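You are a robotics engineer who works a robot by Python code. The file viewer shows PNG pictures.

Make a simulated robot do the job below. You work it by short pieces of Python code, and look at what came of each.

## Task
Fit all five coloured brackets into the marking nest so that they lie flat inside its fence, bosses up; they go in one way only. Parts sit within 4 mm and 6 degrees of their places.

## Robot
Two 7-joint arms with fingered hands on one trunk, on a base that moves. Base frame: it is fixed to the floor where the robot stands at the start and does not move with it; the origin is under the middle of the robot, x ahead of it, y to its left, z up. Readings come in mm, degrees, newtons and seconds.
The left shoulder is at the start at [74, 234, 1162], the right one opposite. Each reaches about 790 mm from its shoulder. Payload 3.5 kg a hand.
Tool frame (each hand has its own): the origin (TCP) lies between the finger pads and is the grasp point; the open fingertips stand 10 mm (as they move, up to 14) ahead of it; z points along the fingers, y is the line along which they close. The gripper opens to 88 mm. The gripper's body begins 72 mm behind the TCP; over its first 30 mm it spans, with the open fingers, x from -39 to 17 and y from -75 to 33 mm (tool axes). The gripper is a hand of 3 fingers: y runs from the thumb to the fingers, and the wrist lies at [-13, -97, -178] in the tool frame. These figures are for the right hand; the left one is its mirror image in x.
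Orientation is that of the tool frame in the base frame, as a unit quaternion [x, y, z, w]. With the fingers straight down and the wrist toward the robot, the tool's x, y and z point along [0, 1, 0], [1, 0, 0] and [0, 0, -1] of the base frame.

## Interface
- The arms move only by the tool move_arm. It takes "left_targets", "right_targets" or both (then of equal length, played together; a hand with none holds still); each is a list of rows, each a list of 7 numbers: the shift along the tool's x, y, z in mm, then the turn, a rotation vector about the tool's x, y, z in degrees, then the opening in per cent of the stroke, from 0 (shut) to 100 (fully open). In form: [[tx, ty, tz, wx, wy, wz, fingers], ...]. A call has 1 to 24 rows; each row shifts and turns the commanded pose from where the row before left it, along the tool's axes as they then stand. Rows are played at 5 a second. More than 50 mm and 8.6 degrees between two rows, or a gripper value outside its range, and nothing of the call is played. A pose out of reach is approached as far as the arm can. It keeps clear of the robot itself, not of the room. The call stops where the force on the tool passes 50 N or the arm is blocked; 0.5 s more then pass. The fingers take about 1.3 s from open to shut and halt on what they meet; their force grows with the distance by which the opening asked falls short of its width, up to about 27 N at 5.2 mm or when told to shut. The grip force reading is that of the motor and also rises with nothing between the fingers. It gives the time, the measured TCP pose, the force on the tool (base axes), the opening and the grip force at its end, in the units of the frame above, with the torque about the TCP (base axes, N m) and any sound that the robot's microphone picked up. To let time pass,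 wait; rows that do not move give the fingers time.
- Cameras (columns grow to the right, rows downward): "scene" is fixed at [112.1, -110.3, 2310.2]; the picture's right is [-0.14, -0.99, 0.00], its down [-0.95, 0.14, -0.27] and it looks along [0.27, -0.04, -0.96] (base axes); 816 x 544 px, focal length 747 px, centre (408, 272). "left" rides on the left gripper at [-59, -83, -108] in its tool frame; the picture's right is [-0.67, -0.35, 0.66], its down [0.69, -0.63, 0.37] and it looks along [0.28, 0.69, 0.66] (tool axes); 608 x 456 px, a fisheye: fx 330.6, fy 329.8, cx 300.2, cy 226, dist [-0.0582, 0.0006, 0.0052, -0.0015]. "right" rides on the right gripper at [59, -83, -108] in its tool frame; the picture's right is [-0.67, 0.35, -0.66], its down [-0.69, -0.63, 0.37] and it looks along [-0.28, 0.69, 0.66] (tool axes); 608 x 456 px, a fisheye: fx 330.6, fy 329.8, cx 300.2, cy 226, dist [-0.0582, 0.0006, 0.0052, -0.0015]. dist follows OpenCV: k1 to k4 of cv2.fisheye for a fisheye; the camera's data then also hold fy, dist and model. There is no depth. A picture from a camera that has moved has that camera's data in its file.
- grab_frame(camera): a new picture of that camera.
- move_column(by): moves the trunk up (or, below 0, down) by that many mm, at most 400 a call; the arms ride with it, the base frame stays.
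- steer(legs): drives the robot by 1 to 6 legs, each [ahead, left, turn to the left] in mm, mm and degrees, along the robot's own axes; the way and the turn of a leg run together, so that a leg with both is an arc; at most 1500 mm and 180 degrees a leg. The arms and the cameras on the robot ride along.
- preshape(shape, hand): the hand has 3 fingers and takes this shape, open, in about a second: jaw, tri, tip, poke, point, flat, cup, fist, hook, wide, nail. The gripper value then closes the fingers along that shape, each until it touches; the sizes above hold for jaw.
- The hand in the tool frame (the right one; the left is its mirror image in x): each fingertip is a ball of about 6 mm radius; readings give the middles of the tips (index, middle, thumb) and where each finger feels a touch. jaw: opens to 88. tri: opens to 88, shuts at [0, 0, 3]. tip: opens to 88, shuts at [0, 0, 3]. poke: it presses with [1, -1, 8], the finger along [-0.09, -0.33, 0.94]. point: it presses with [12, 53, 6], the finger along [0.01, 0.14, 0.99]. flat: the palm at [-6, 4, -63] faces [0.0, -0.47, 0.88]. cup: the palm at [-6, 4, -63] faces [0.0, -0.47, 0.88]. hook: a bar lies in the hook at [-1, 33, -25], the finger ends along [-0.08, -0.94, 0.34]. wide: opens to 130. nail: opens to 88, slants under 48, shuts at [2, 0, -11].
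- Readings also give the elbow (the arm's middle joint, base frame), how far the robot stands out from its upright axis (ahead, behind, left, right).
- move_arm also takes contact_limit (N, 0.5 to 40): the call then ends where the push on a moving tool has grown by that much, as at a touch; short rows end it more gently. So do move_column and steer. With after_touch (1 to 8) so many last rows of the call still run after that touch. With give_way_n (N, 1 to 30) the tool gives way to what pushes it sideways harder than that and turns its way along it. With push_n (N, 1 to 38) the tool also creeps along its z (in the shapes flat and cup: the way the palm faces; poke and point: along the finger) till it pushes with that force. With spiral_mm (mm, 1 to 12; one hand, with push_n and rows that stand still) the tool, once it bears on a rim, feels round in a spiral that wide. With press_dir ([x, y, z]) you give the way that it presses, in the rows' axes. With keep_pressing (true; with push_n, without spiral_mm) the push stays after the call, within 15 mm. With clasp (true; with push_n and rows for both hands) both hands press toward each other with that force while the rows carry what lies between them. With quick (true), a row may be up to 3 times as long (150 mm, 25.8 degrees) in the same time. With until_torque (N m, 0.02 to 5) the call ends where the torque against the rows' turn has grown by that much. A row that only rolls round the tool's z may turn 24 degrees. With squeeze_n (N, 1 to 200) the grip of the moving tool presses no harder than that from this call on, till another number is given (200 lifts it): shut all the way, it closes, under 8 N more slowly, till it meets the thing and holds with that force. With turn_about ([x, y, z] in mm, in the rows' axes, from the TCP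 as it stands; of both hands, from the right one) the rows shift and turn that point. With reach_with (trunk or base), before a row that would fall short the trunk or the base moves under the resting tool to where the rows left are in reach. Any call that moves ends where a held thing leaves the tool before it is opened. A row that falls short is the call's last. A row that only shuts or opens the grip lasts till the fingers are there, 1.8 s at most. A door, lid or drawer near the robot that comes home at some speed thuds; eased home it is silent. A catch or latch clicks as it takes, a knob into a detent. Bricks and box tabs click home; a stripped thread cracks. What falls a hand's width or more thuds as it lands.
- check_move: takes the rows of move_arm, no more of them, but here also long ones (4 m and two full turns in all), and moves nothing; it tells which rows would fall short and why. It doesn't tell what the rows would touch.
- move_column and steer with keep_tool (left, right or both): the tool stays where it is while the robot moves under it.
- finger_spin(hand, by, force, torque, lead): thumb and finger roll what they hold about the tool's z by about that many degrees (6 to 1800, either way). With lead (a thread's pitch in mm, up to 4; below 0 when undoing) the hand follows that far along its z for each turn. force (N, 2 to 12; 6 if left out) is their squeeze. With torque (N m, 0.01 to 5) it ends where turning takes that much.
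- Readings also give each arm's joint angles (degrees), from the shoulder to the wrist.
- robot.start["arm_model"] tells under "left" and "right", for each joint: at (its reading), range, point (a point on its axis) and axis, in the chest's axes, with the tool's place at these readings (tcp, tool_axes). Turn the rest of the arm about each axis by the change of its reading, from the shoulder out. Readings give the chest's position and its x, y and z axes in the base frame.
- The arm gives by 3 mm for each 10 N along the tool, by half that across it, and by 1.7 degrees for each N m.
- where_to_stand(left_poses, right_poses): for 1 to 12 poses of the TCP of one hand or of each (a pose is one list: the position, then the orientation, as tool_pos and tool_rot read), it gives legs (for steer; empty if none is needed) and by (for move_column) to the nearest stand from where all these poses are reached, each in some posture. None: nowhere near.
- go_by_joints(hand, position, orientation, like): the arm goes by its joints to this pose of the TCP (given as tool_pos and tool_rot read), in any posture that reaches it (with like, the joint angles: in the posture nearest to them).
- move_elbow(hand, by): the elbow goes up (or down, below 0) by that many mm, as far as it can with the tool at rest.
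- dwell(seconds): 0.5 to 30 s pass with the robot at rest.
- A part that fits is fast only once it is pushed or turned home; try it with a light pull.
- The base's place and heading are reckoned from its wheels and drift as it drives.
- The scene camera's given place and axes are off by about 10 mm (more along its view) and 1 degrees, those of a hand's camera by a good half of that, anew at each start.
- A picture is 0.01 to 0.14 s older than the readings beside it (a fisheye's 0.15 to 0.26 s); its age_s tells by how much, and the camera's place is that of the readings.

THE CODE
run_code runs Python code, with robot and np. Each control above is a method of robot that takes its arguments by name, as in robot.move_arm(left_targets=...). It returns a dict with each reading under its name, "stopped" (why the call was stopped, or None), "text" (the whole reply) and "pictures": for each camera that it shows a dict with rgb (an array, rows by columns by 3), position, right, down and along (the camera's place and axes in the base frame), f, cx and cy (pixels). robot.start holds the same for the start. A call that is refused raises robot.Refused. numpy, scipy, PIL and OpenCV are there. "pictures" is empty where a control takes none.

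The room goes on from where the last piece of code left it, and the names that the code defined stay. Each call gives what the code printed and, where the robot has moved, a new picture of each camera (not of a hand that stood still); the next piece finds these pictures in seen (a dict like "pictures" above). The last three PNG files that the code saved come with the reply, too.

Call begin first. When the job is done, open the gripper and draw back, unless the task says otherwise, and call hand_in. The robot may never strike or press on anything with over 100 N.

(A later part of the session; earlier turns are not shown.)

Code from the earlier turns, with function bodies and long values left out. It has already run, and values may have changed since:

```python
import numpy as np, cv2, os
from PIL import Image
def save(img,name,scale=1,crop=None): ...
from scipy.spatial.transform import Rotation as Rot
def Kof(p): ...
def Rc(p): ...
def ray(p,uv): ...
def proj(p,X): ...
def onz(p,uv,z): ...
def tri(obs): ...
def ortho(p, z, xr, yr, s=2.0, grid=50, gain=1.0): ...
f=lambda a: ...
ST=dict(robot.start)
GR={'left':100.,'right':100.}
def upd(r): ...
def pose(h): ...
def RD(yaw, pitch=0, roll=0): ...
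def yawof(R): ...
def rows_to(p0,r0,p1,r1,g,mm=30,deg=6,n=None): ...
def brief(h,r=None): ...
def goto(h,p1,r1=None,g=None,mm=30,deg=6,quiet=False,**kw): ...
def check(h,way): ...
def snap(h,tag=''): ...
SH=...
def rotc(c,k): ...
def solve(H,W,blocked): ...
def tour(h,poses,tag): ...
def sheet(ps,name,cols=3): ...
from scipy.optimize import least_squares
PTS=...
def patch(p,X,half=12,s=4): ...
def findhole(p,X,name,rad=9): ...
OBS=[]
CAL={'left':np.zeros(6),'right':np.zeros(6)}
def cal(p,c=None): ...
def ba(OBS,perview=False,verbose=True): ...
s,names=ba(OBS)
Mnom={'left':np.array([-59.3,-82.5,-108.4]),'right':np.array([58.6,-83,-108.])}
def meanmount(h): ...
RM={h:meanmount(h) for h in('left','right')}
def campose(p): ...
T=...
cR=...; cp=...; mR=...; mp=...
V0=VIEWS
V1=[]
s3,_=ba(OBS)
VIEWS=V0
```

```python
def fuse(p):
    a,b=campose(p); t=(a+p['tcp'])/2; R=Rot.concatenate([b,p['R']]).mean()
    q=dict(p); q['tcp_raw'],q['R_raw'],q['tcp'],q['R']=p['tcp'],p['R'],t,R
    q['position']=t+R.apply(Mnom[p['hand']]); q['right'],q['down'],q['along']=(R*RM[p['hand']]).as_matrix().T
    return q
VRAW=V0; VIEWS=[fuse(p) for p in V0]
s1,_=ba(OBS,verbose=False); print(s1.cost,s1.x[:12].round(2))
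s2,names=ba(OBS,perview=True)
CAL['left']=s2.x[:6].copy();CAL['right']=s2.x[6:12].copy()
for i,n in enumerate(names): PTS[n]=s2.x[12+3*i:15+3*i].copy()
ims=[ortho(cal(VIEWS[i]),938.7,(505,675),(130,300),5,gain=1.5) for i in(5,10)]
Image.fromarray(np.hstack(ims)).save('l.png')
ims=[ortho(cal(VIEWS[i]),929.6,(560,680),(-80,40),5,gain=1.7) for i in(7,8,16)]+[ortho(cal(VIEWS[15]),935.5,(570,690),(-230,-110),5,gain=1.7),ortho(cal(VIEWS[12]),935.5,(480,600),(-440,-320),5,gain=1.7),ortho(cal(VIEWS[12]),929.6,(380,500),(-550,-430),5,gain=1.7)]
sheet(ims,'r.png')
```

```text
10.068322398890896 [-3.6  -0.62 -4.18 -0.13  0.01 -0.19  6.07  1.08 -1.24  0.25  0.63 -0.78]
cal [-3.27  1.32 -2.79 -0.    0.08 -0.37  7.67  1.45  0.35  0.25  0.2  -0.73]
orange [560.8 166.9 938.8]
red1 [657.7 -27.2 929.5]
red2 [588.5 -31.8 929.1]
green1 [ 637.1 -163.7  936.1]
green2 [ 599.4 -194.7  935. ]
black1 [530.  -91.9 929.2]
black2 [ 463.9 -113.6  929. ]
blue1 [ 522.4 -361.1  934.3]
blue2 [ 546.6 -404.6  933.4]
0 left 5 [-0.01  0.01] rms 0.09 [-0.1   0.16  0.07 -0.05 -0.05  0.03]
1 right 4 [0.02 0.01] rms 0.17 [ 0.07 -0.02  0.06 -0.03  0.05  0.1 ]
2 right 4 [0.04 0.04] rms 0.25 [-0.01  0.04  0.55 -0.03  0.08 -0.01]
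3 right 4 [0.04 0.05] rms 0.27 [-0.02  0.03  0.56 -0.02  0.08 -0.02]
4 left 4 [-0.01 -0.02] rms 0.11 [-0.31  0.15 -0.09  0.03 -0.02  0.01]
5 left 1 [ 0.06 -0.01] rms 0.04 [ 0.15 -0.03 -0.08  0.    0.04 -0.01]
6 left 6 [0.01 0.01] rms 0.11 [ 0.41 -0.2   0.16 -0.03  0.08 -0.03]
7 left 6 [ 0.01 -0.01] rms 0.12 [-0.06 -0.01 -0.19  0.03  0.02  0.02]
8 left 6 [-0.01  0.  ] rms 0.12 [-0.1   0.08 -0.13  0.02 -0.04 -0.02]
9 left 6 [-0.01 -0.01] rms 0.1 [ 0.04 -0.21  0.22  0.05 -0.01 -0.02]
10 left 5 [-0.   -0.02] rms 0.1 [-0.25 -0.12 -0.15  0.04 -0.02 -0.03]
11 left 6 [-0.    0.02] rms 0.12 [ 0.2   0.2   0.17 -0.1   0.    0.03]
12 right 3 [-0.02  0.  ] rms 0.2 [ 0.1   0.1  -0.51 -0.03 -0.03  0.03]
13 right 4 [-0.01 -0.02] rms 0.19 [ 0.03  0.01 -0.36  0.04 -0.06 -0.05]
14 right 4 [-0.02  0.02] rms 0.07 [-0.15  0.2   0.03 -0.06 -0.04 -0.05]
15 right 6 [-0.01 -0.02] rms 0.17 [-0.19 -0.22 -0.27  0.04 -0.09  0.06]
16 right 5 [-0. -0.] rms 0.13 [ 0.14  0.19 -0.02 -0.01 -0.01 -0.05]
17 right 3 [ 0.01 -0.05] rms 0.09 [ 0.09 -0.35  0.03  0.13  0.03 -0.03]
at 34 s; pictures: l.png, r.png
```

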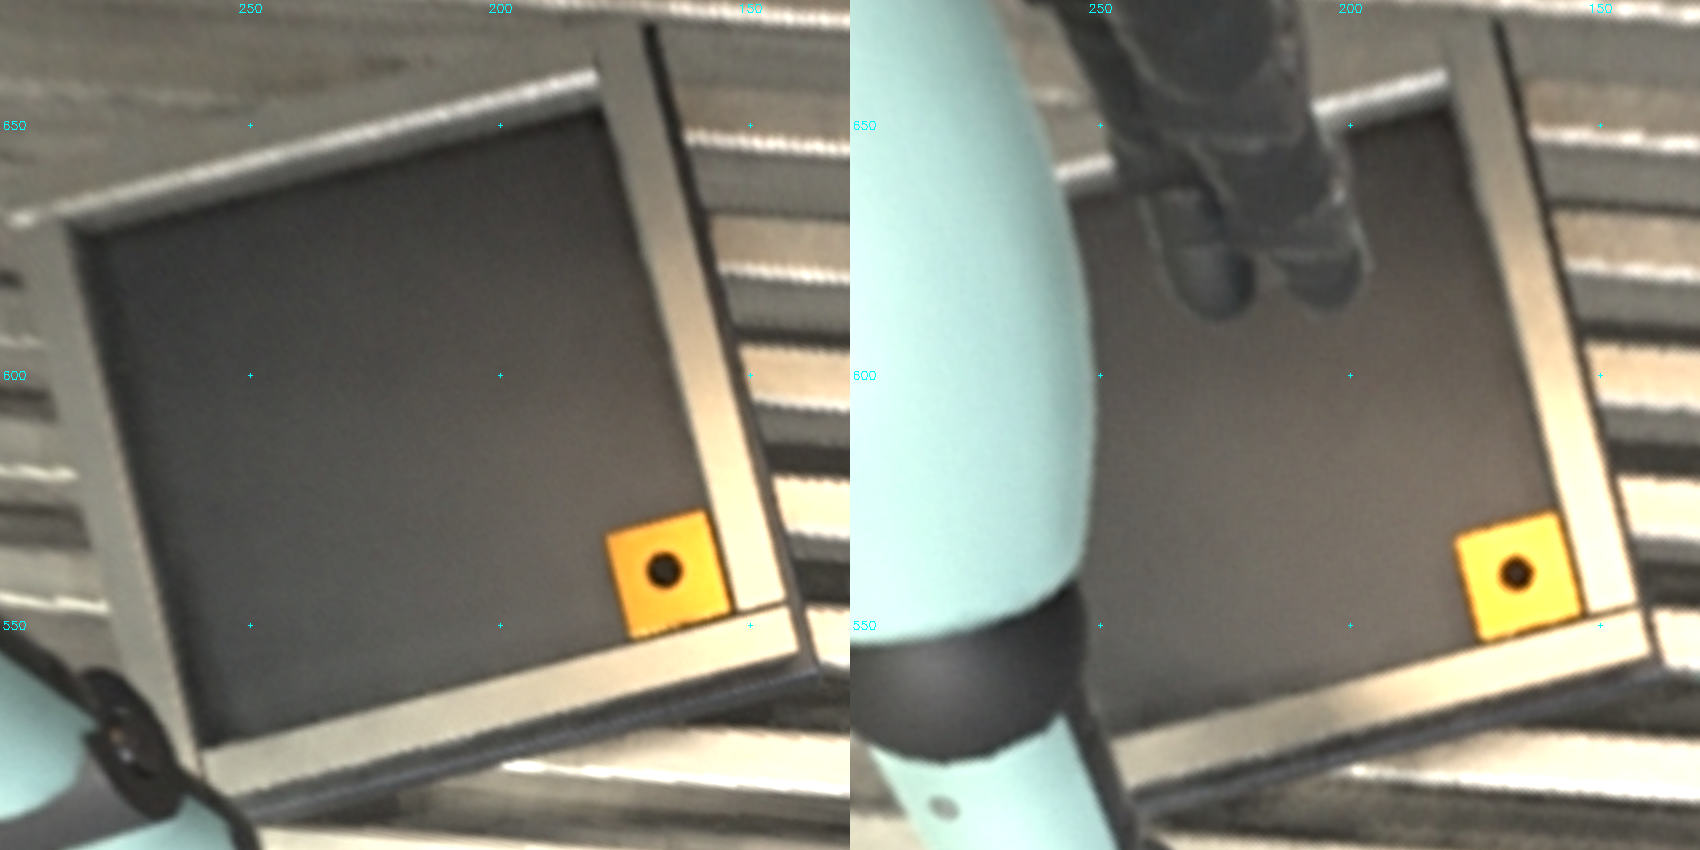

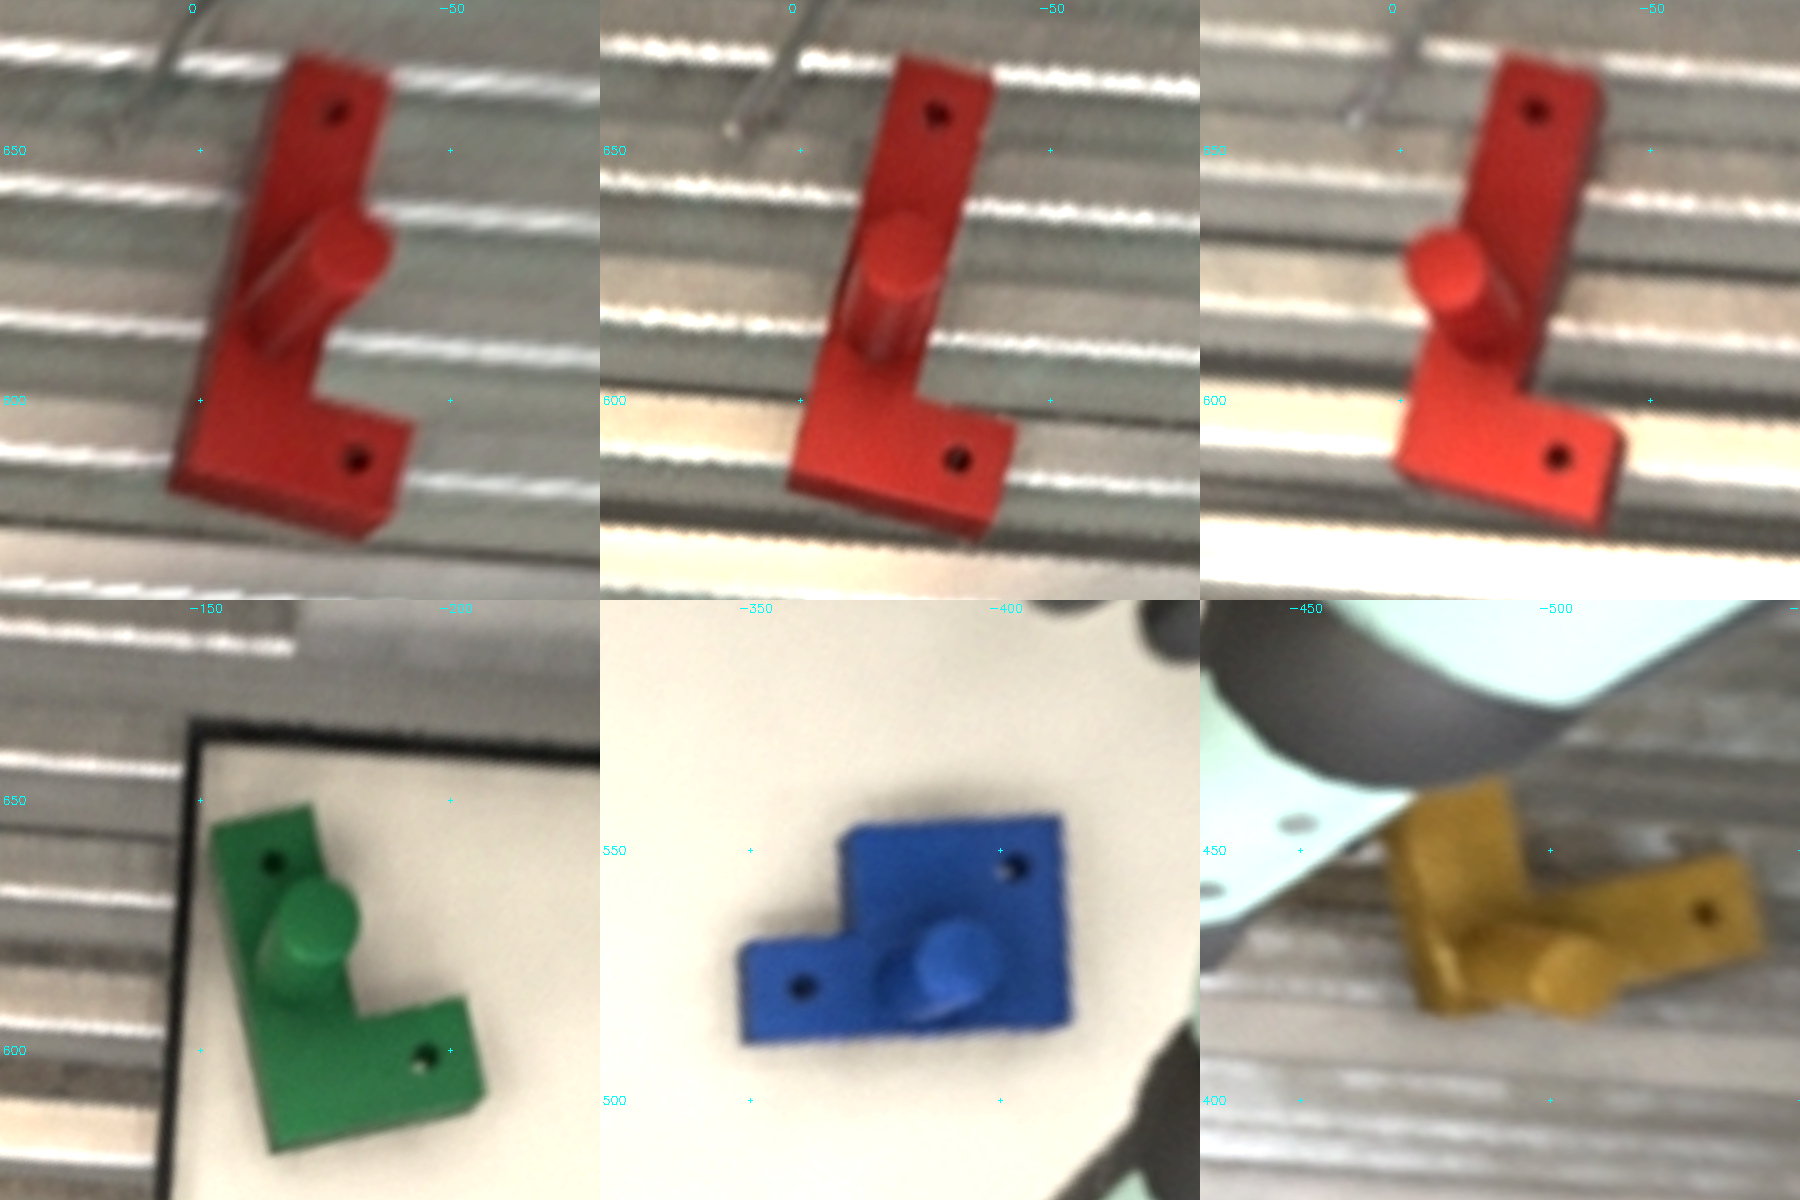

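```python
def sweep(h,pos,yaws):
    p0,r0=pose(h); rows=rows_to(p0,r0,pos,RD(yaws[0]),GR[h],n=1); r0=RD(yaws[0]); p0=np.array(pos,float)
    for y in yaws[1:]:
        rows+=rows_to(p0,r0,pos,RD(y),GR[h],n=1); r0=RD(y)
    r=robot.check_move(**{h+'_targets':rows}); print(h,pos,list(yaws)); print('   ',r['text'].split('\n')[0][:700])
for pos in[(592,220,960),(560,50,950),(615,-16,950),(508,-113,950)]:
    sweep('left',pos,list(range(0,181,15))); sweep('left',pos,list(range(0,-121,-15)))
for pos in[(560,50,950),(615,-168,955),(523,-383,955),(428,-488,950)]:
    sweep('right',pos,list(range(0,91,15))); sweep('right',pos,list(range(0,-181,-15)))
print(ST['left_joint angles'],ST['right_joint angles'])
```

```text
left (592, 220, 960) [0, 15, 30, 45, 60, 75, 90, 105, 120, 135, 150, 165, 180]
    left hand would fall short: row 10, 11, 12, 13 (row 10: joint 7 at its end (1 is at the shoulder); short by 0.0 mm and 3.0 degrees; the last pose is in reach with the trunk moved by -100.0 mm; with reach_with the robot looks for a place from which the rows are in reach)
left (592, 220, 960) [0, -15, -30, -45, -60, -75, -90, -105, -120]
    every row is in reach
left (560, 50, 950) [0, 15, 30, 45, 60, 75, 90, 105, 120, 135, 150, 165, 180]
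    left hand would fall short: row 8, 9, 10, 11, 12, 13 (row 8: joint 5, 7 at its end (1 is at the shoulder); short by 1.0 mm and 14.0 degrees; the last pose is in reach with the trunk moved by -100.0 mm; with reach_with the robot looks for a place from which the rows are in reach)
left (560, 50, 950) [0, -15, -30, -45, -60, -75, -90, -105, -120]
    every row is in reach
left (615, -16, 950) [0, 15, 30, 45, 60, 75, 90, 105, 120, 135, 150, 165, 180]
    left hand would fall short: row 4, 5, 6, 7, 8, 9, 10, 11, 12, 13 (row 4: the arm would meet the other arm; short by 0.0 mm and 16.0 degrees; no clear posture reaches the last pose from here; it does with the base 200.0 mm ahead and 0.0 to the left; with reach_with the robot looks for a place from which the rows are in reach)
left (615, -16, 950) [0, -15, -30, -45, -60, -75, -90, -105, -120]
    left hand would fall short: row 8, 9 (row 8: the arm is stretched; short by 1.0 mm and 5.0 degrees; the last pose is in reach with the trunk moved by -100.0 mm; with reach_with the robot looks for a place from which the rows are in reach)
left (508, -113, 950) [0, 15, 30, 45, 60, 75, 90, 105, 120, 135, 150, 165, 180]
    left hand would fall short: row 5, 6, 7, 8, 9, 10, 11, 12, 13 (row 5: the arm would meet the other arm; short by 0.0 mm and 15.0 degrees; no clear posture reaches the last pose from here; it does with the base 100.0 mm ahead and 0.0 to the left and the trunk moved by -150.0; with reach_with the robot looks for a place from which the rows are in reach)
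left (508, -113, 950) [0, -15, -30, -45, -60, -75, -90, -105, -120]
    every row is in reach
right (560, 50, 950) [0, 15, 30, 45, 60, 75, 90]
    right hand would fall short: row 5, 6, 7 (row 5: joint 7 at its end (1 is at the shoulder); short by 0.0 mm and 6.0 degrees; another posture of the arm reaches the last pose; with reach_with the robot looks for a place from which the rows are in reach)
right (560, 50, 950) [0, -15, -30, -45, -60, -75, -90, -105, -120, -135, -150, -165, -180]
    right hand would fall short: row 6, 7, 8, 9, 10, 11, 12, 13 (row 6: the arm would meet the robot's body; short by 0.0 mm and 5.0 degrees; no clear posture reaches the last pose from here; it does with the base 100.0 mm ahead and 0.0 to the left and the trunk moved by -150.0; with reach_with the robot looks for a place from which the rows are in reach)
right (615, -168, 955) [0, 15, 30, 45, 60, 75, 90]
    right hand would fall short: row 4, 5, 6, 7 (row 4: joint 7 at its end (1 is at the shoulder); short by 0.0 mm and 13.0 degrees; another posture of the arm reaches the last pose; with reach_with the robot looks for a place from which the rows are in reach)
right (615, -168, 955) [0, -15, -30, -45, -60, -75, -90, -105, -120, -135, -150, -165, -180]
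    right hand would fall short: row 9, 10, 11, 12, 13 (row 9: the arm is stretched; short by 1.0 mm and 6.0 degrees; no clear posture reaches the last pose from here; it does with the base 100.0 mm ahead and 0.0 to the left; it does with the tool turned by [0.0, -30.0, 0.0] degrees about the base axes; with reach_with the robot looks for a place from which the rows are in reach)
right (523, -383, 955) [0, 15, 30, 45, 60, 75, 90]
    right hand would fall short: row 3, 4, 5, 6, 7 (row 3: joint 7 at its end (1 is at the shoulder); short by 0.0 mm and 15.0 degrees; another posture of the arm reaches the last pose; with reach_with the robot looks for a place from which the rows are in reach)
right (523, -383, 955) [0, -15, -30, -45, -60, -75, -90, -105, -120, -135, -150, -165, -180]
    every row is in reach
right (428, -488, 950) [0, 15, 30, 45, 60, 75, 90]
    right hand would fall short: row 2, 3, 4, 5, 6, 7 (row 2: joint 7 at its end (1 is at the shoulder); short by 0.0 mm and 13.0 degrees; another posture of the arm reaches the last pose; with reach_with the robot looks for a place from which the rows are in reach)
right (428, -488, 950) [0, -15, -30, -45, -60, -75, -90, -105, -120, -135, -150, -165, -180]
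    every row is in reach
[95.1, 77.7, -53.0, 121.7, 115.5, -108.8, 101.2] [114.7, 68.3, -94.0, 103.4, -90.6, 60.5, -172.4]
at 34 s; pictures: scene
```

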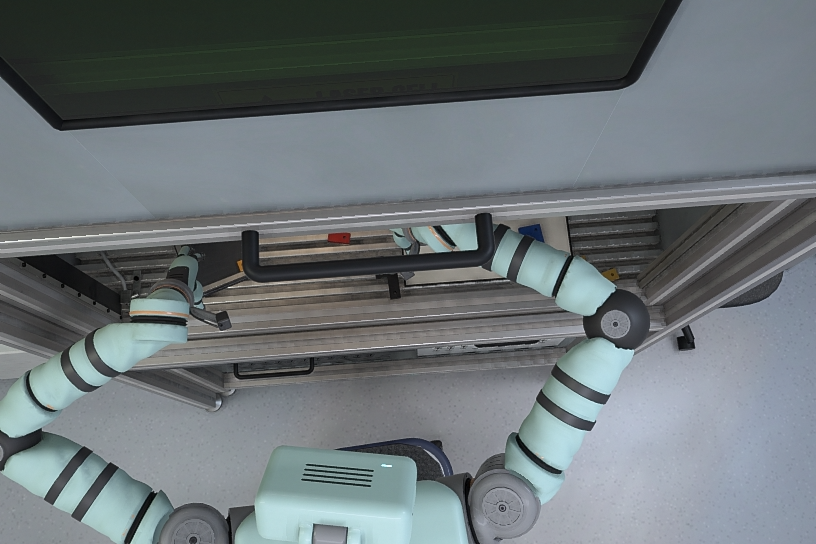

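```python
PITCH=22.0
DIM=dict(ins=0.85,t=8.0,br=8.0,bh=25.0)
HOLES={'red':[(0,0),(3,1)],'green':[(0,0),(2,1)],'black':[(0,0),(3,1)],'blue':[(1,0),(0,2)],'yellow':[(0,0),(2,2)]}
def cellxy(n,c):
    b=SH[n][1]; return np.array([-(c[0]-b[0])*PITCH,-(c[1]-b[1])*PITCH])
def outline(n):
    E={}
    for c in SH[n][0]:
        x,y=cellxy(n,c)/11; x=int(round(x));y=int(round(y))
        v=[(x-1,y-1),(x+1,y-1),(x+1,y+1),(x-1,y+1)]
        for a,b in zip(v,v[1:]+v[:1]):
            if (b,a) in E: del E[(b,a)]
            else: E[(a,b)]=1
    nx={a:b for a,b in E}; a=next(iter(nx)); V=[a]
    while nx[V[-1]]!=a: V.append(nx[V[-1]])
    V=np.array(V,float)*11; out=[];nr=[]
    for i in range(len(V)):
        d1=V[i]-V[i-1]; d2=V[(i+1)%len(V)]-V[i]
        if abs(d1[0]*d2[1]-d1[1]*d2[0])>1: out.append(V[i]); nr.append((np.array([d1[1],-d1[0]])+np.array([d2[1],-d2[0]]))/22)
    return np.array(out),np.array(nr)
OUT={n:outline(n) for n in SH}
def poly(n,D): return OUT[n][0]-OUT[n][1]*D['ins']
def T6(x): return np.array(x[:3],float),Rot.from_euler('z',x[3],degrees=True)*Rot.from_rotvec(np.radians([x[4],x[5],0]))
def xf(T,P): return T[1].apply(np.asarray(P,float).reshape(-1,3))+T[0]
def dens(a,b,k=6): return np.array([a+(b-a)*i/k for i in range(k)])
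def pmask(p,n,T,D=DIM,ss=4,bossonly=False):
    m=np.zeros((456*ss,608*ss),np.uint8); V=poly(n,D)
    def fill(P,hull=False):
        uv=((proj(p,xf(T,P))+0.5)*ss-0.5)*16; uv=np.clip(uv,-1e5,1e5).astype(np.int32)
        if hull: uv=cv2.convexHull(uv)
        cv2.fillPoly(m,[uv],1,shift=4)
    if not bossonly:
        Vd=np.vstack([dens(V[i-1],V[i]) for i in range(len(V))])
        for z in(0,-D['t']): fill(np.c_[Vd,np.full(len(Vd),z)])
        for i in range(len(Vd)): a,b=Vd[i-1],Vd[i]; fill([[*a,0],[*b,0],[*b,-D['t']],[*a,-D['t']]])
    an=np.linspace(0,2*np.pi,40); C=np.c_[np.cos(an),np.sin(an)]*D['br']
    fill(np.vstack([np.c_[C,np.zeros(40)],np.c_[C,np.full(40,D['bh'])]]),True)
    return m
def samples(p,n,T):
    # each: coefficients so that point = base + ins*a + t*b + br*c + bh*d ; tangent ; outward normal (3d)
    V,N=OUT[n]; S=[]; cam=T[1].inv().apply(p['position']-T[0]); Z=np.array([0,0,1.]); O=np.zeros(3)
    for i in range(len(V)):
        a,b=np.r_[V[i-1],0],np.r_[V[i],0]; Ln=np.linalg.norm(b-a); d=(b-a)/Ln; nr=np.array([d[1],-d[0],0])
        for s_ in np.arange(3.5,Ln-3.4,1.5):
            q=a+d*s_; vis=(cam-q)@nr>0
            S.append((q,-nr,-Z if vis else O,O,O,d,nr))
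    ph=np.arctan2(cam[1],cam[0])
    for an in ph+np.radians(np.arange(100,261,10)):
        nr=np.array([np.cos(an),np.sin(an),0]); S.append((O,O,O,nr,Z,np.array([-nr[1],nr[0],0]),nr))
    for sg in(-1,1):
        an=ph+sg*np.arccos(min(1,8/np.hypot(*cam[:2]))); nr=np.array([np.cos(an),np.sin(an),0])
        for f_ in np.arange(.1,1,.1): S.append((O,O,O,nr,Z*f_,Z,nr))
    return np.array(S)
def spts(S,D): return S[:,0]+S[:,1]*D['ins']+S[:,2]*D['t']+S[:,3]*D['br']+S[:,4]*D['bh']
def iscol(n,c):
    r,g,b=c.T+1e-3
    return {'red':(r>2*g)&(r>2*b),'green':(g>1.5*r)&(g>1.3*b),'blue':(b>1.7*r)&(b>1.3*g),'yellow':(r>1.9*b)&(g>1.4*b)&(r<1.8*g),'black':(c.max(-1)<85)&(c.max(-1)-c.min(-1)<22)}[n]
def prof(img,uv,nrm,ts):
    Q=(uv[:,None,:]+nrm[:,None,:]*ts[None,:,None]).astype(np.float32)
    return cv2.remap(img.astype(np.float32),Q[...,0],Q[...,1],cv2.INTER_CUBIC)
def edges(p,n,T,D=DIM,rng=3,excl=None):
    S=samples(p,n,T); X=spts(S,D); uv=proj(p,xf(T,X)); tg=proj(p,xf(T,X+S[:,5]*.5))-uv
    nr=np.c_[tg[:,1],-tg[:,0]]; nr/=np.linalg.norm(nr,axis=1)[:,None]+1e-9
    o=proj(p,xf(T,X+S[:,6]*.5))-uv; nr*=np.sign((o*nr).sum(1))[:,None]
    ok=(uv[:,0]>6)&(uv[:,0]<601)&(uv[:,1]>6)&(uv[:,1]<449)
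    m=pmask(p,n,T,D)
    for dd in(1.2,3.5):
        q=np.clip(((uv+nr*dd+.5)*4).astype(int),0,[608*4-1,456*4-1]); ok&=m[q[:,1],q[:,0]]==0
    if excl is not None:
        q=np.clip(uv.astype(int),0,[607,455]); ok&=excl[q[:,1],q[:,0]]==0
    ts=np.arange(-rng-3,rng+3.01,.25); Pr=prof(p['rgb'],uv,nr,ts)
    ci=np.stack([Pr[:,k-10:k-5].mean(1) for k in range(12,len(ts)-12)],1); co=np.stack([Pr[:,k+6:k+11].mean(1) for k in range(12,len(ts)-12)],1)
    g=np.linalg.norm(Pr[:,15:len(ts)-9]-Pr[:,9:len(ts)-15],axis=2)
    good=iscol(n,ci.reshape(-1,3)).reshape(g.shape)&~iscol(n,co.reshape(-1,3)).reshape(g.shape) if n!='black' else iscol(n,ci.reshape(-1,3)).reshape(g.shape)&(np.linalg.norm(ci-co,axis=2)>14)
    k=(g*good).argmax(1); I=np.arange(len(k)); ok&=good[I,k]&(g[I,k]>7)
    off=np.zeros(len(k))
    for i in np.where(ok)[0]:
        a,b=ci[i,k[i]],co[i,k[i]]; d=a-b
        al=((Pr[i,k[i]+5:k[i]+20]-b)@d)/(d@d); off[i]=ts[k[i]+5]-.125+np.clip(al,-.1,1.1).sum()*.25
    return S[ok],(uv+nr*off[:,None])[ok],nr[ok]
def fitpiece(ps,n,x0,free=(0,1,3),dims=(),its=(6,3,2,2),excl=None,toT=None,sig=None):
    x=np.array(x0,float); D=dict(DIM); free=list(free)
    if toT is None: toT=lambda p,x:T6(x)
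    for rng in its:
        E=[edges(p,n,toT(p,x),D,rng,None if excl is None else excl[i]) for i,p in enumerate(ps)]
        def res(v):
            y=x.copy(); y[free]=v[:len(free)]; DD=dict(D); DD.update(zip(dims,v[len(free):]))
            r=[((proj(p,xf(toT(p,y),spts(S,DD)))-uv)*nr).sum(1) for p,(S,uv,nr) in zip(ps,E) if len(S)]
            if sig is not None: r.append((y-np.array(x0))[free]/np.array(sig)[free])
            return np.concatenate(r)
        s=least_squares(res,np.r_[x[free],[D[k] for k in dims]],loss='cauchy',f_scale=max(.4,rng/5))
        x[free]=s.x[:len(free)]; D.update(zip(dims,s.x[len(free):]))
    return x,D,dict(n=len(s.fun),mad=float(np.median(abs(s.fun)).round(2)),E=E)
def overlay(p,items,sc=5,pad=25,E=None,gain=1.5,extra=None,size=None):
    segs=[]
    for n,T in items:
        V=poly(n,DIM); Vd=np.vstack([dens(V[i-1],V[i],10) for i in range(len(V))])
        an=np.linspace(0,2*np.pi,30); C=np.c_[np.cos(an),np.sin(an)]*DIM['br']
        segs+=[(proj(p,xf(T,np.c_[Vd,np.zeros(len(Vd))])),(255,255,255)),(proj(p,xf(T,np.c_[Vd,np.full(len(Vd),-DIM['t'])])),(0,200,200)),(proj(p,xf(T,np.c_[C,np.full(30,DIM['bh'])])),(255,255,255))]
        for h_ in HOLES[n]: segs.append((proj(p,xf(T,np.c_[C/DIM['br']*2.5+cellxy(n,h_),np.zeros(30)])),(255,255,255)))
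    for P in extra or []: segs.append((proj(p,P),(255,255,0)))
    A=np.vstack([s_[0] for s_ in segs]); c=(A.min(0)+A.max(0))/2; hw=(A.max(0)-A.min(0)).max()/2+pad
    if size: sc=size/(2*hw)
    M=np.array([[sc,0,-(c[0]-hw)*sc],[0,sc,-(c[1]-hw)*sc]]); W=size or int(2*hw*sc)
    im=cv2.warpAffine(np.clip(p['rgb']*float(gain),0,255).astype(np.uint8),M,(W,W),flags=cv2.INTER_CUBIC)
    for s_,col in segs: cv2.polylines(im,[((s_@M[:,:2].T+M[:,2])*16).astype(np.int32)],True,col,1,cv2.LINE_AA,4)
    if E is not None:
        for q in E[1]: cv2.circle(im,tuple(int(v) for v in np.round(M[:,:2]@q+M[:,2])),1,(255,0,255),-1)
    return im
PP={'red':[615.1,-16.1,929.3,-14.6,0,0],'green':[615.7,-168.4,935.3,12.9,0,0],'black':[508,-113.7,929.2,-.3,0,0],'blue':[523.5,-383,935,2.5,0,0],'yellow':[427,-487,929.3,14,0,0]}
ims=[]
for n,vs in[('red',[6,7,8,9,10,16,17]),('green',[2,8,12,13,14,15]),('blue',[2,12,13]),('black',[1,7,15,16,17]),('yellow',[12,15])]:
    ps=[cal(VIEWS[i]) for i in vs]
    x,D,info=fitpiece(ps,n,PP[n],free=(0,1,2,3) if n!='yellow' else (0,1,3),dims=('ins','t','br','bh') if n in('red','green','blue') else ())
    print(n,x.round(2),{k:round(v,2) for k,v in D.items()},info['n'],info['mad']); PP[n]=x
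    j={'red':2,'green':5,'blue':1,'black':3,'yellow':0}[n]
    ims.append(overlay(ps[j],[(n,T6(x))],E=info['E'][j],size=550,pad=12))
sheet(ims,'s.png')
```

```text
red [615.89 -16.15 928.1  -14.83   0.     0.  ] {'ins': np.float64(0.77), 't': np.float64(8.12), 'br': np.float64(7.89), 'bh': np.float64(20.16)} 1103 0.33
green [ 615.6  -168.46  936.39   13.18    0.      0.  ] {'ins': np.float64(1.17), 't': np.float64(10.86), 'br': np.float64(7.05), 'bh': np.float64(21.15)} 767 0.43
blue [ 524.49 -383.33  933.1     3.08    0.      0.  ] {'ins': np.float64(0.99), 't': np.float64(9.65), 'br': np.float64(8.0), 'bh': np.float64(25.0)} 334 0.18
black [ 5.0796e+02 -1.1425e+02  9.2751e+02 -1.9000e-01  0.0000e+00  0.0000e+00] {'ins': 0.85, 't': 8.0, 'br': 8.0, 'bh': 25.0} 669 0.53
yellow [ 427.98 -487.98  929.3    11.38    0.      0.  ] {'ins': 0.85, 't': 8.0, 'br': 8.0, 'bh': 25.0} 218 0.5
at 34 s; pictures: s.png
```

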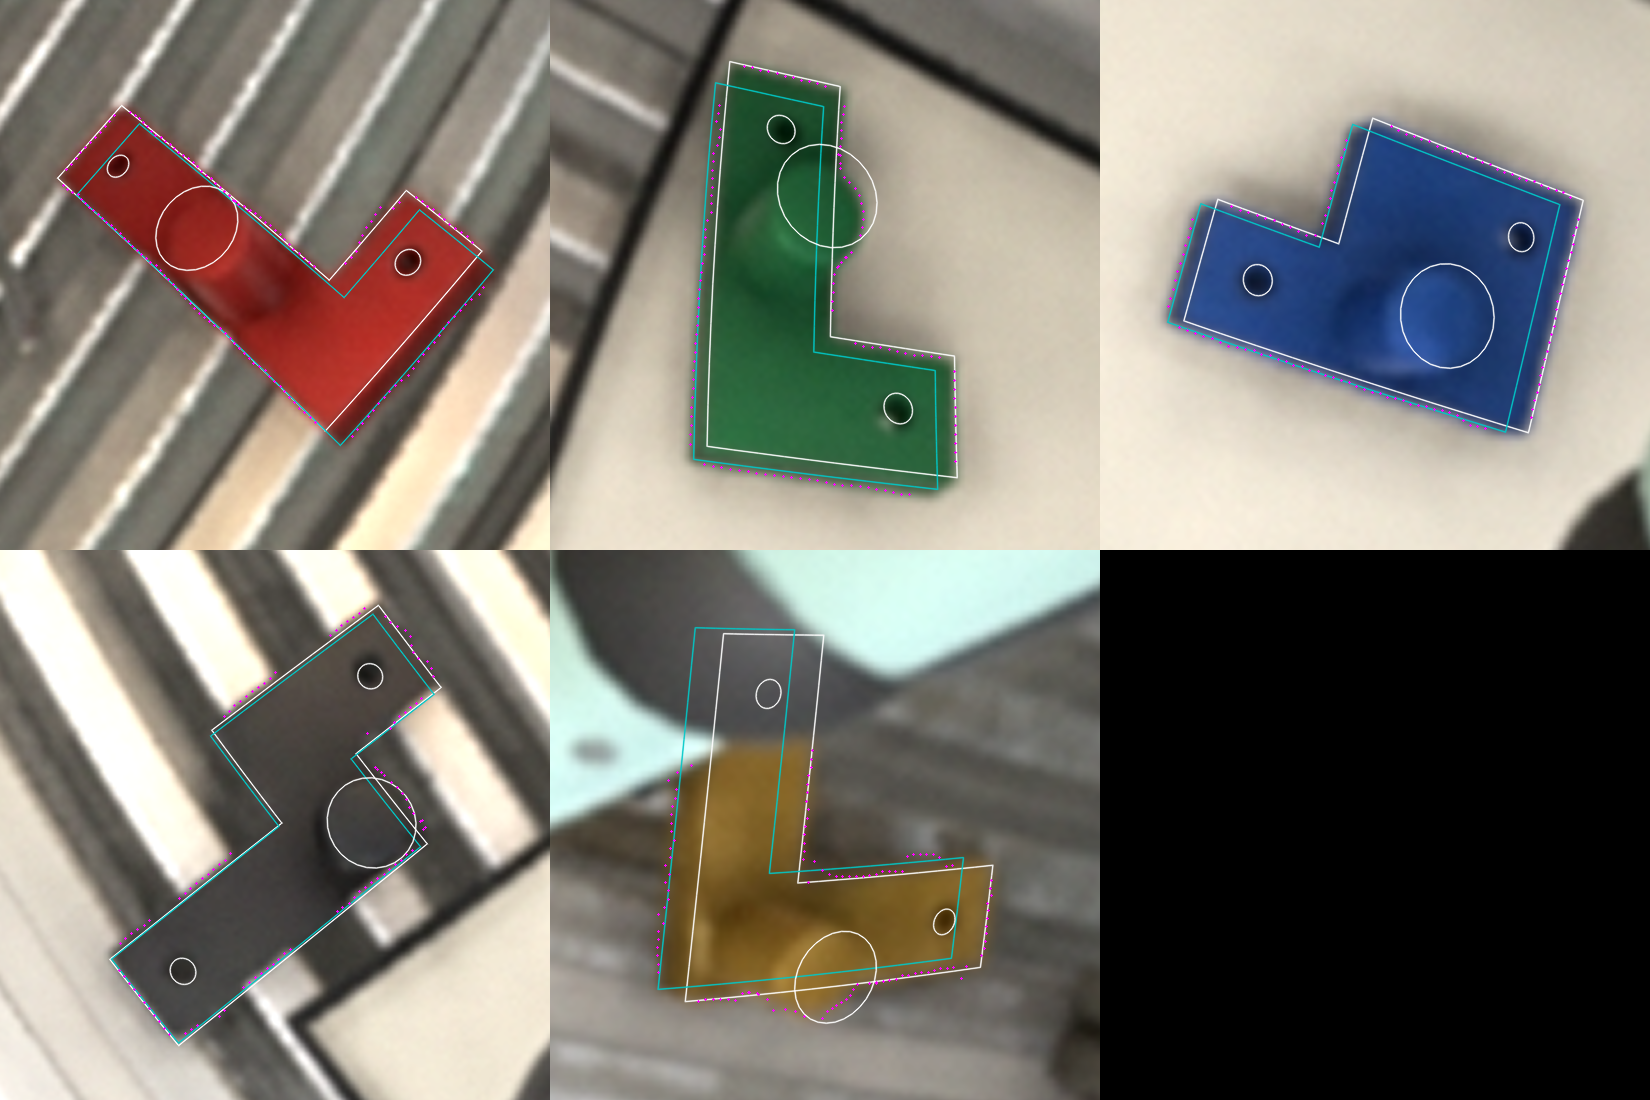

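```python
DIM.update(ins=0.9,t=9.0,br=7.8,bh=20.3)
EST={h:pose(h) for h in('left','right')}
def blend(h,p,R,k):
    a,b=EST[h]; EST[h]=(a+k*(p-a), b*Rot.from_rotvec(k*(b.inv()*R).as_rotvec()))
def goto(h,p1=None,r1=None,g=None,mm=25,deg=6,quiet=False,still=0,**kw):
    p0,r0=EST[h]
    if r1 is None: r1=r0
    p1=p0 if p1 is None else np.array(p1,float)
    if g is not None: GR[h]=float(g)
    rows=rows_to(p0,r0,p1,r1,GR[h],mm,deg)+[[0,0,0,0,0,0,GR[h]]]*still
    while rows:
        r=upd(robot.move_arm(**{h+'_targets':rows[:24]},**kw)); rows=rows[24:]
        if r['stopped']: break
    mp,mR=pose(h); EST[h]=(p1,r1); e=np.linalg.norm(mp-p1); ea=np.degrees((mR.inv()*r1).magnitude())
    if r['stopped'] or e>3.5 or ea>1.2 or 'push_n' in kw:
        EST[h]=(mp,mR); print('  ! off by %.1f mm %.1f deg'%(e,ea),r['stopped'])
    else: blend(h,mp,mR,0.2)
    if not quiet: brief(h)
    for k in r:
        if 'sound' in k or 'heard' in k or 'short' in k: print('  ',k,r[k])
    return r
def snap(h,tag='',wait=True,k=0.15):
    if wait: upd(robot.dwell(seconds=0.5))
    r=robot.grab_frame(camera=h); p=dict(r['pictures'][h]); upd(r)
    p['tcp'],p['R']=pose(h); p['hand']=h;p['tag']=tag; p=fuse(p); VIEWS.append(p)
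    if k: blend(h,p['tcp'],p['R'],k)
    return cal(p)
def grip(h,g,**kw):
    GR[h]=float(g); r=upd(robot.move_arm(**{h+'_targets':[[0,0,0,0,0,0,GR[h]]]},**kw))
    print(h,'w',r[h+'_gripper_width'],'gf',r[h+'_finger_force'],'tips',r[h+'_fingertips'],'F',r[h+'_ft_force'],r['stopped'],{k:v for k,v in r.items() if 'touch' in k}); return r
goto('right',(500,-300,1100),RD(-20))
goto('left',(560,60,1040),RD(20))
for g in(40,18): grip('left',g)
a=snap('left')
upd(robot.preshape(shape='tri',hand='left'))
for g in(40,18): grip('left',g)
b=snap('left')
sheet([a,b],'l.png',2)
```

```text
right pos [ 500.9 -300.3 1101.3] yaw -19.8 z [ 0.007  0.005 -1.   ] F [-0.1, 0.1, 1.0] w 87.4 gf 0.0 elb [191.5, -475.0, 1303.1] stop None
left pos [ 559.7   60.6 1040.3] yaw 20.2 z [-0.003 -0.005 -1.   ] F [-0.4, -0.4, -0.6] w 87.4 gf 0.0 elb [364.8, 311.3, 1214.0] stop None
left w 32.1 gf 0.1 tips [[-5.1, 22.7, 3.0], [8.6, 21.5, 3.3], [-0.3, -19.8, 2.3]] F [0.2, 0.2, 0.1] None {}
left w 16.1 gf 0.0 tips [[-5.4, 12.9, 3.9], [9.7, 14.0, 2.4], [-0.1, -14.5, 1.7]] F [-0.4, 0.2, 0.5] None {}
left w 34.6 gf 0.1 tips [[-6.8, 22.4, 3.3], [6.9, 21.9, 2.7], [0.7, -22.6, 2.2]] F [-0.4, -1.2, -0.3] None {}
left w 15.1 gf 0.0 tips [[-6.9, 13.9, 3.2], [6.7, 12.9, 3.6], [0.6, -12.5, 1.4]] F [0.2, 0.0, 0.2] None {}
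at 47 s; pictures: scene, right, left, l.png
```

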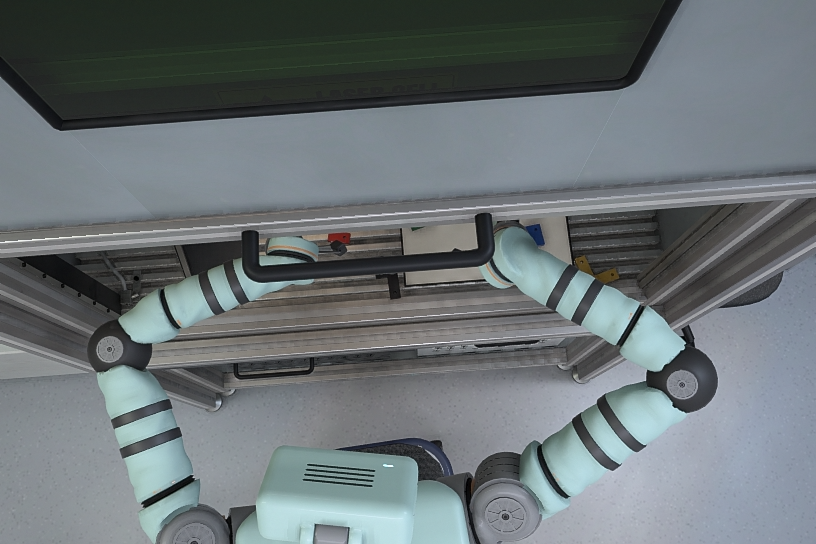

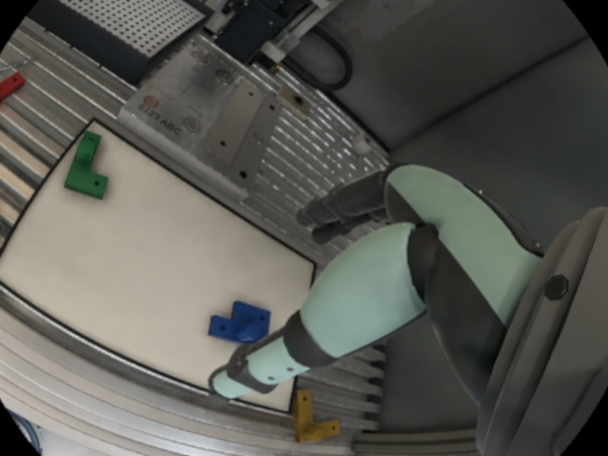

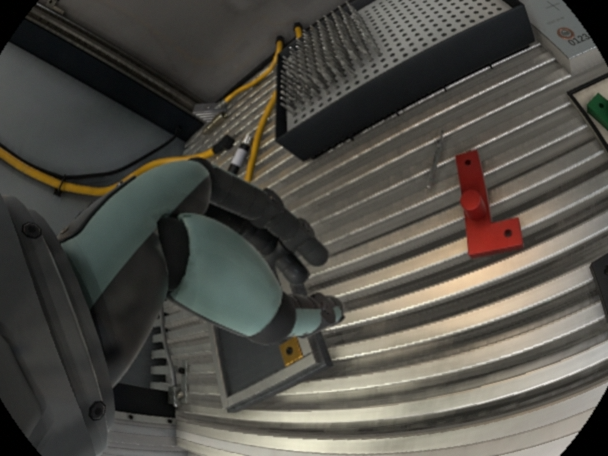

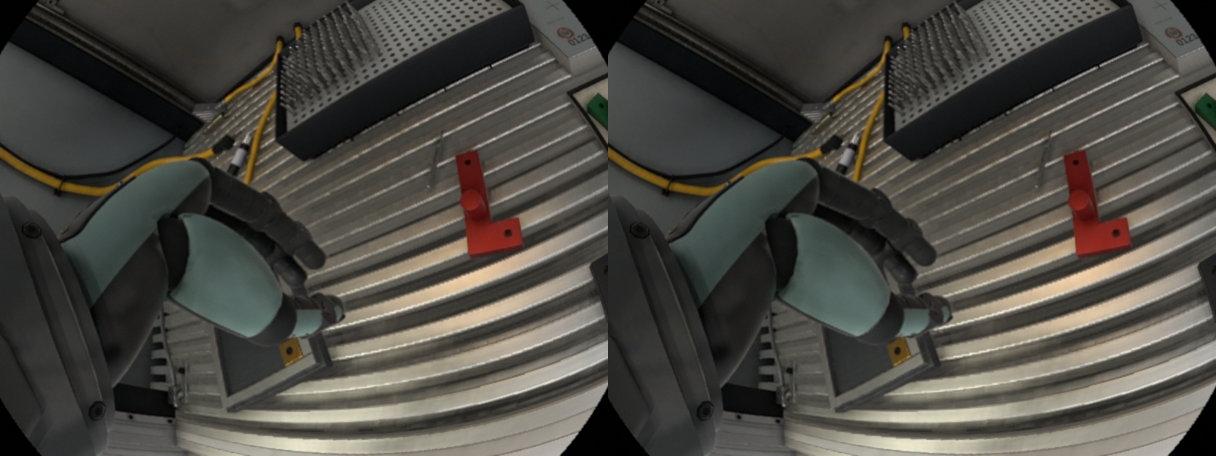

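```python
np.set_printoptions(suppress=True,precision=2,linewidth=160)
def above(xy,z,yaw,off=(0,1.0)):
    R=RD(yaw); return np.array([xy[0],xy[1],z])-R.apply([off[0],off[1],0]),R
def look(h,n,free=(0,1,3),name='s.png',dims=(),its=(6,3,2,2)):
    p=snap(h,n); x,D,info=fitpiece([p],n,PP[n],free=free,dims=dims,its=its)
    print(n,x,info['n'],info['mad'],{k:round(float(D[k]),2) for k in dims},'in tool',p['R'].inv().apply(x[:3]-p['tcp']))
    Image.fromarray(overlay(p,[(n,T6(x))],E=info['E'][0],size=800,pad=15)).save(name)
    return p,x
PP['red'][2]=929.0
pA=cal(VIEWS[-1])
goto('left',*above(PP['red'],1000,70),g=50)
pB,x=look('left','red')
x,D,info=fitpiece([pA,pB,cal(VIEWS[8]),cal(VIEWS[7])],'red',x,free=(0,1,2,3),dims=('ins','t','br','bh'));print(x,D,info['mad'])
```

```text
! off by 4.3 mm 2.3 deg None
left pos [ 612.6  -14.3 1001.4] yaw 67.7 z [-0. -0. -1.] F [0.7, 0.9, -0.5] w 41.4 gf 0.0 elb [326.7, 69.1, 1177.9] stop None
red [614.84 -14.62 929.   -15.09   0.     0.  ] 150 0.27 {} in tool [-1.42  1.08 72.87]
[614.93 -15.3  930.39 -15.15   0.     0.  ] {'ins': np.float64(0.9387882120037807), 't': np.float64(8.861113384755425), 'br': np.float64(7.8999824959411935), 'bh': np.float64(19.34344700470334)} 0.47
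at 50 s; pictures: scene, left, s.png
```

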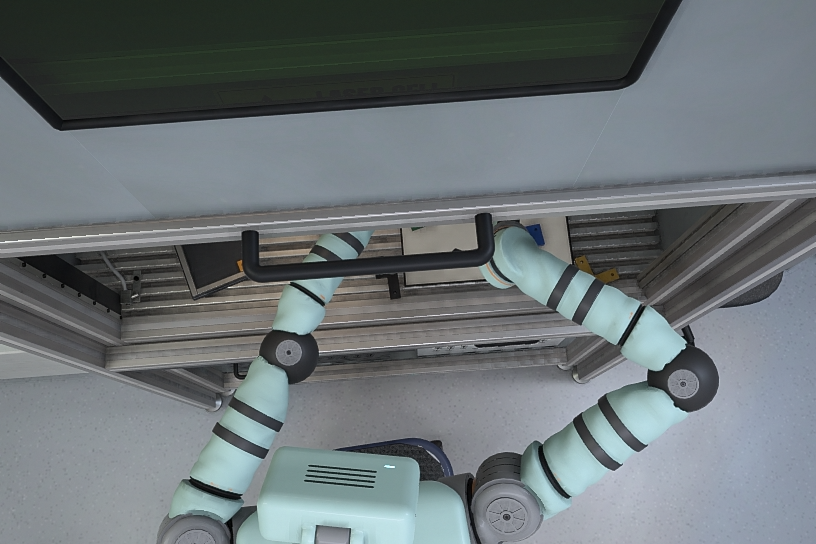

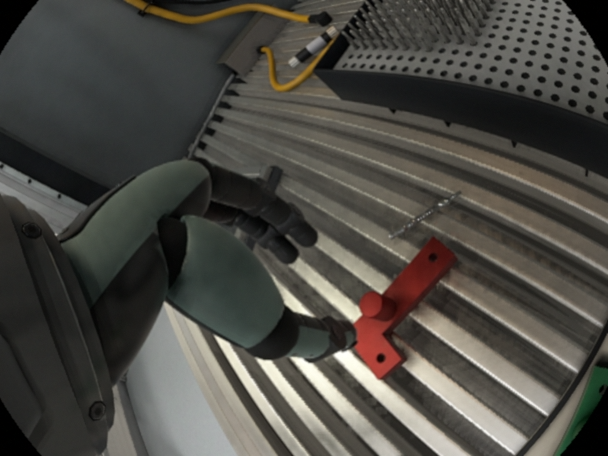

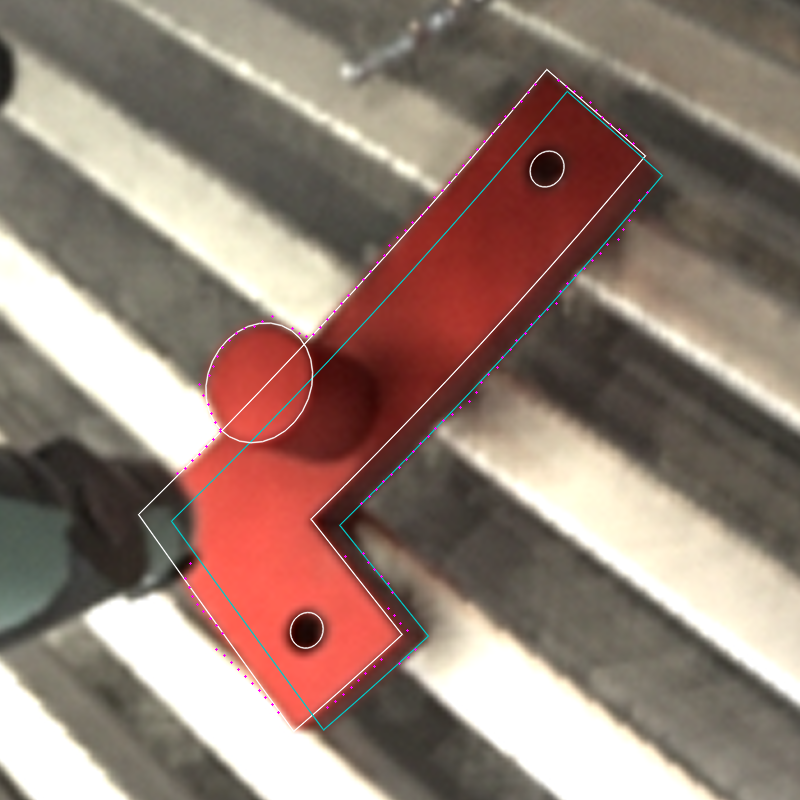

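```python
DIM.update(ins=0.95,t=9.0,br=7.9,bh=20.0)
PP['red'][:4]=[615,-15.3,929.7,-15.1]
goto('left',*above(PP['red'],975,55)); print(ST['left_joint angles'])
p,x=look('left','red')
goto('left',*above(PP['red'],944.5,55),mm=8,contact_limit=5)
p,x=look('left','red')
print(ST['left_fingertips'])
```

```text
left pos [614.  -14.9 974.6] yaw 55.0 z [ 0.  0. -1.] F [-0.3, -0.2, 0.1] w 41.4 gf 0.1 elb [358.6, 134.7, 1178.3] stop None
[104.9, 7.3, -83.6, 42.5, 107.1, -120.9, 151.3]
red [616.47 -15.27 929.7  -14.94   0.     0.  ] 132 0.21 {} in tool [-1.    0.42 44.5 ]
left pos [615.3 -13.9 944.4] yaw 55.0 z [ 0.  0. -1.] F [-0.1, -0.4, 0.3] w 41.4 gf 0.1 elb [358.4, 134.2, 1159.9] stop None
red [616.52 -14.66 929.7  -14.98   0.     0.  ] 132 0.17 {} in tool [-2.09  0.33 14.93]
[[-8.1, 28.0, 2.8], [7.2, 27.7, 2.9], [-0.1, -28.1, 2.9]]
at 54 s; pictures: scene, left, s.png
```

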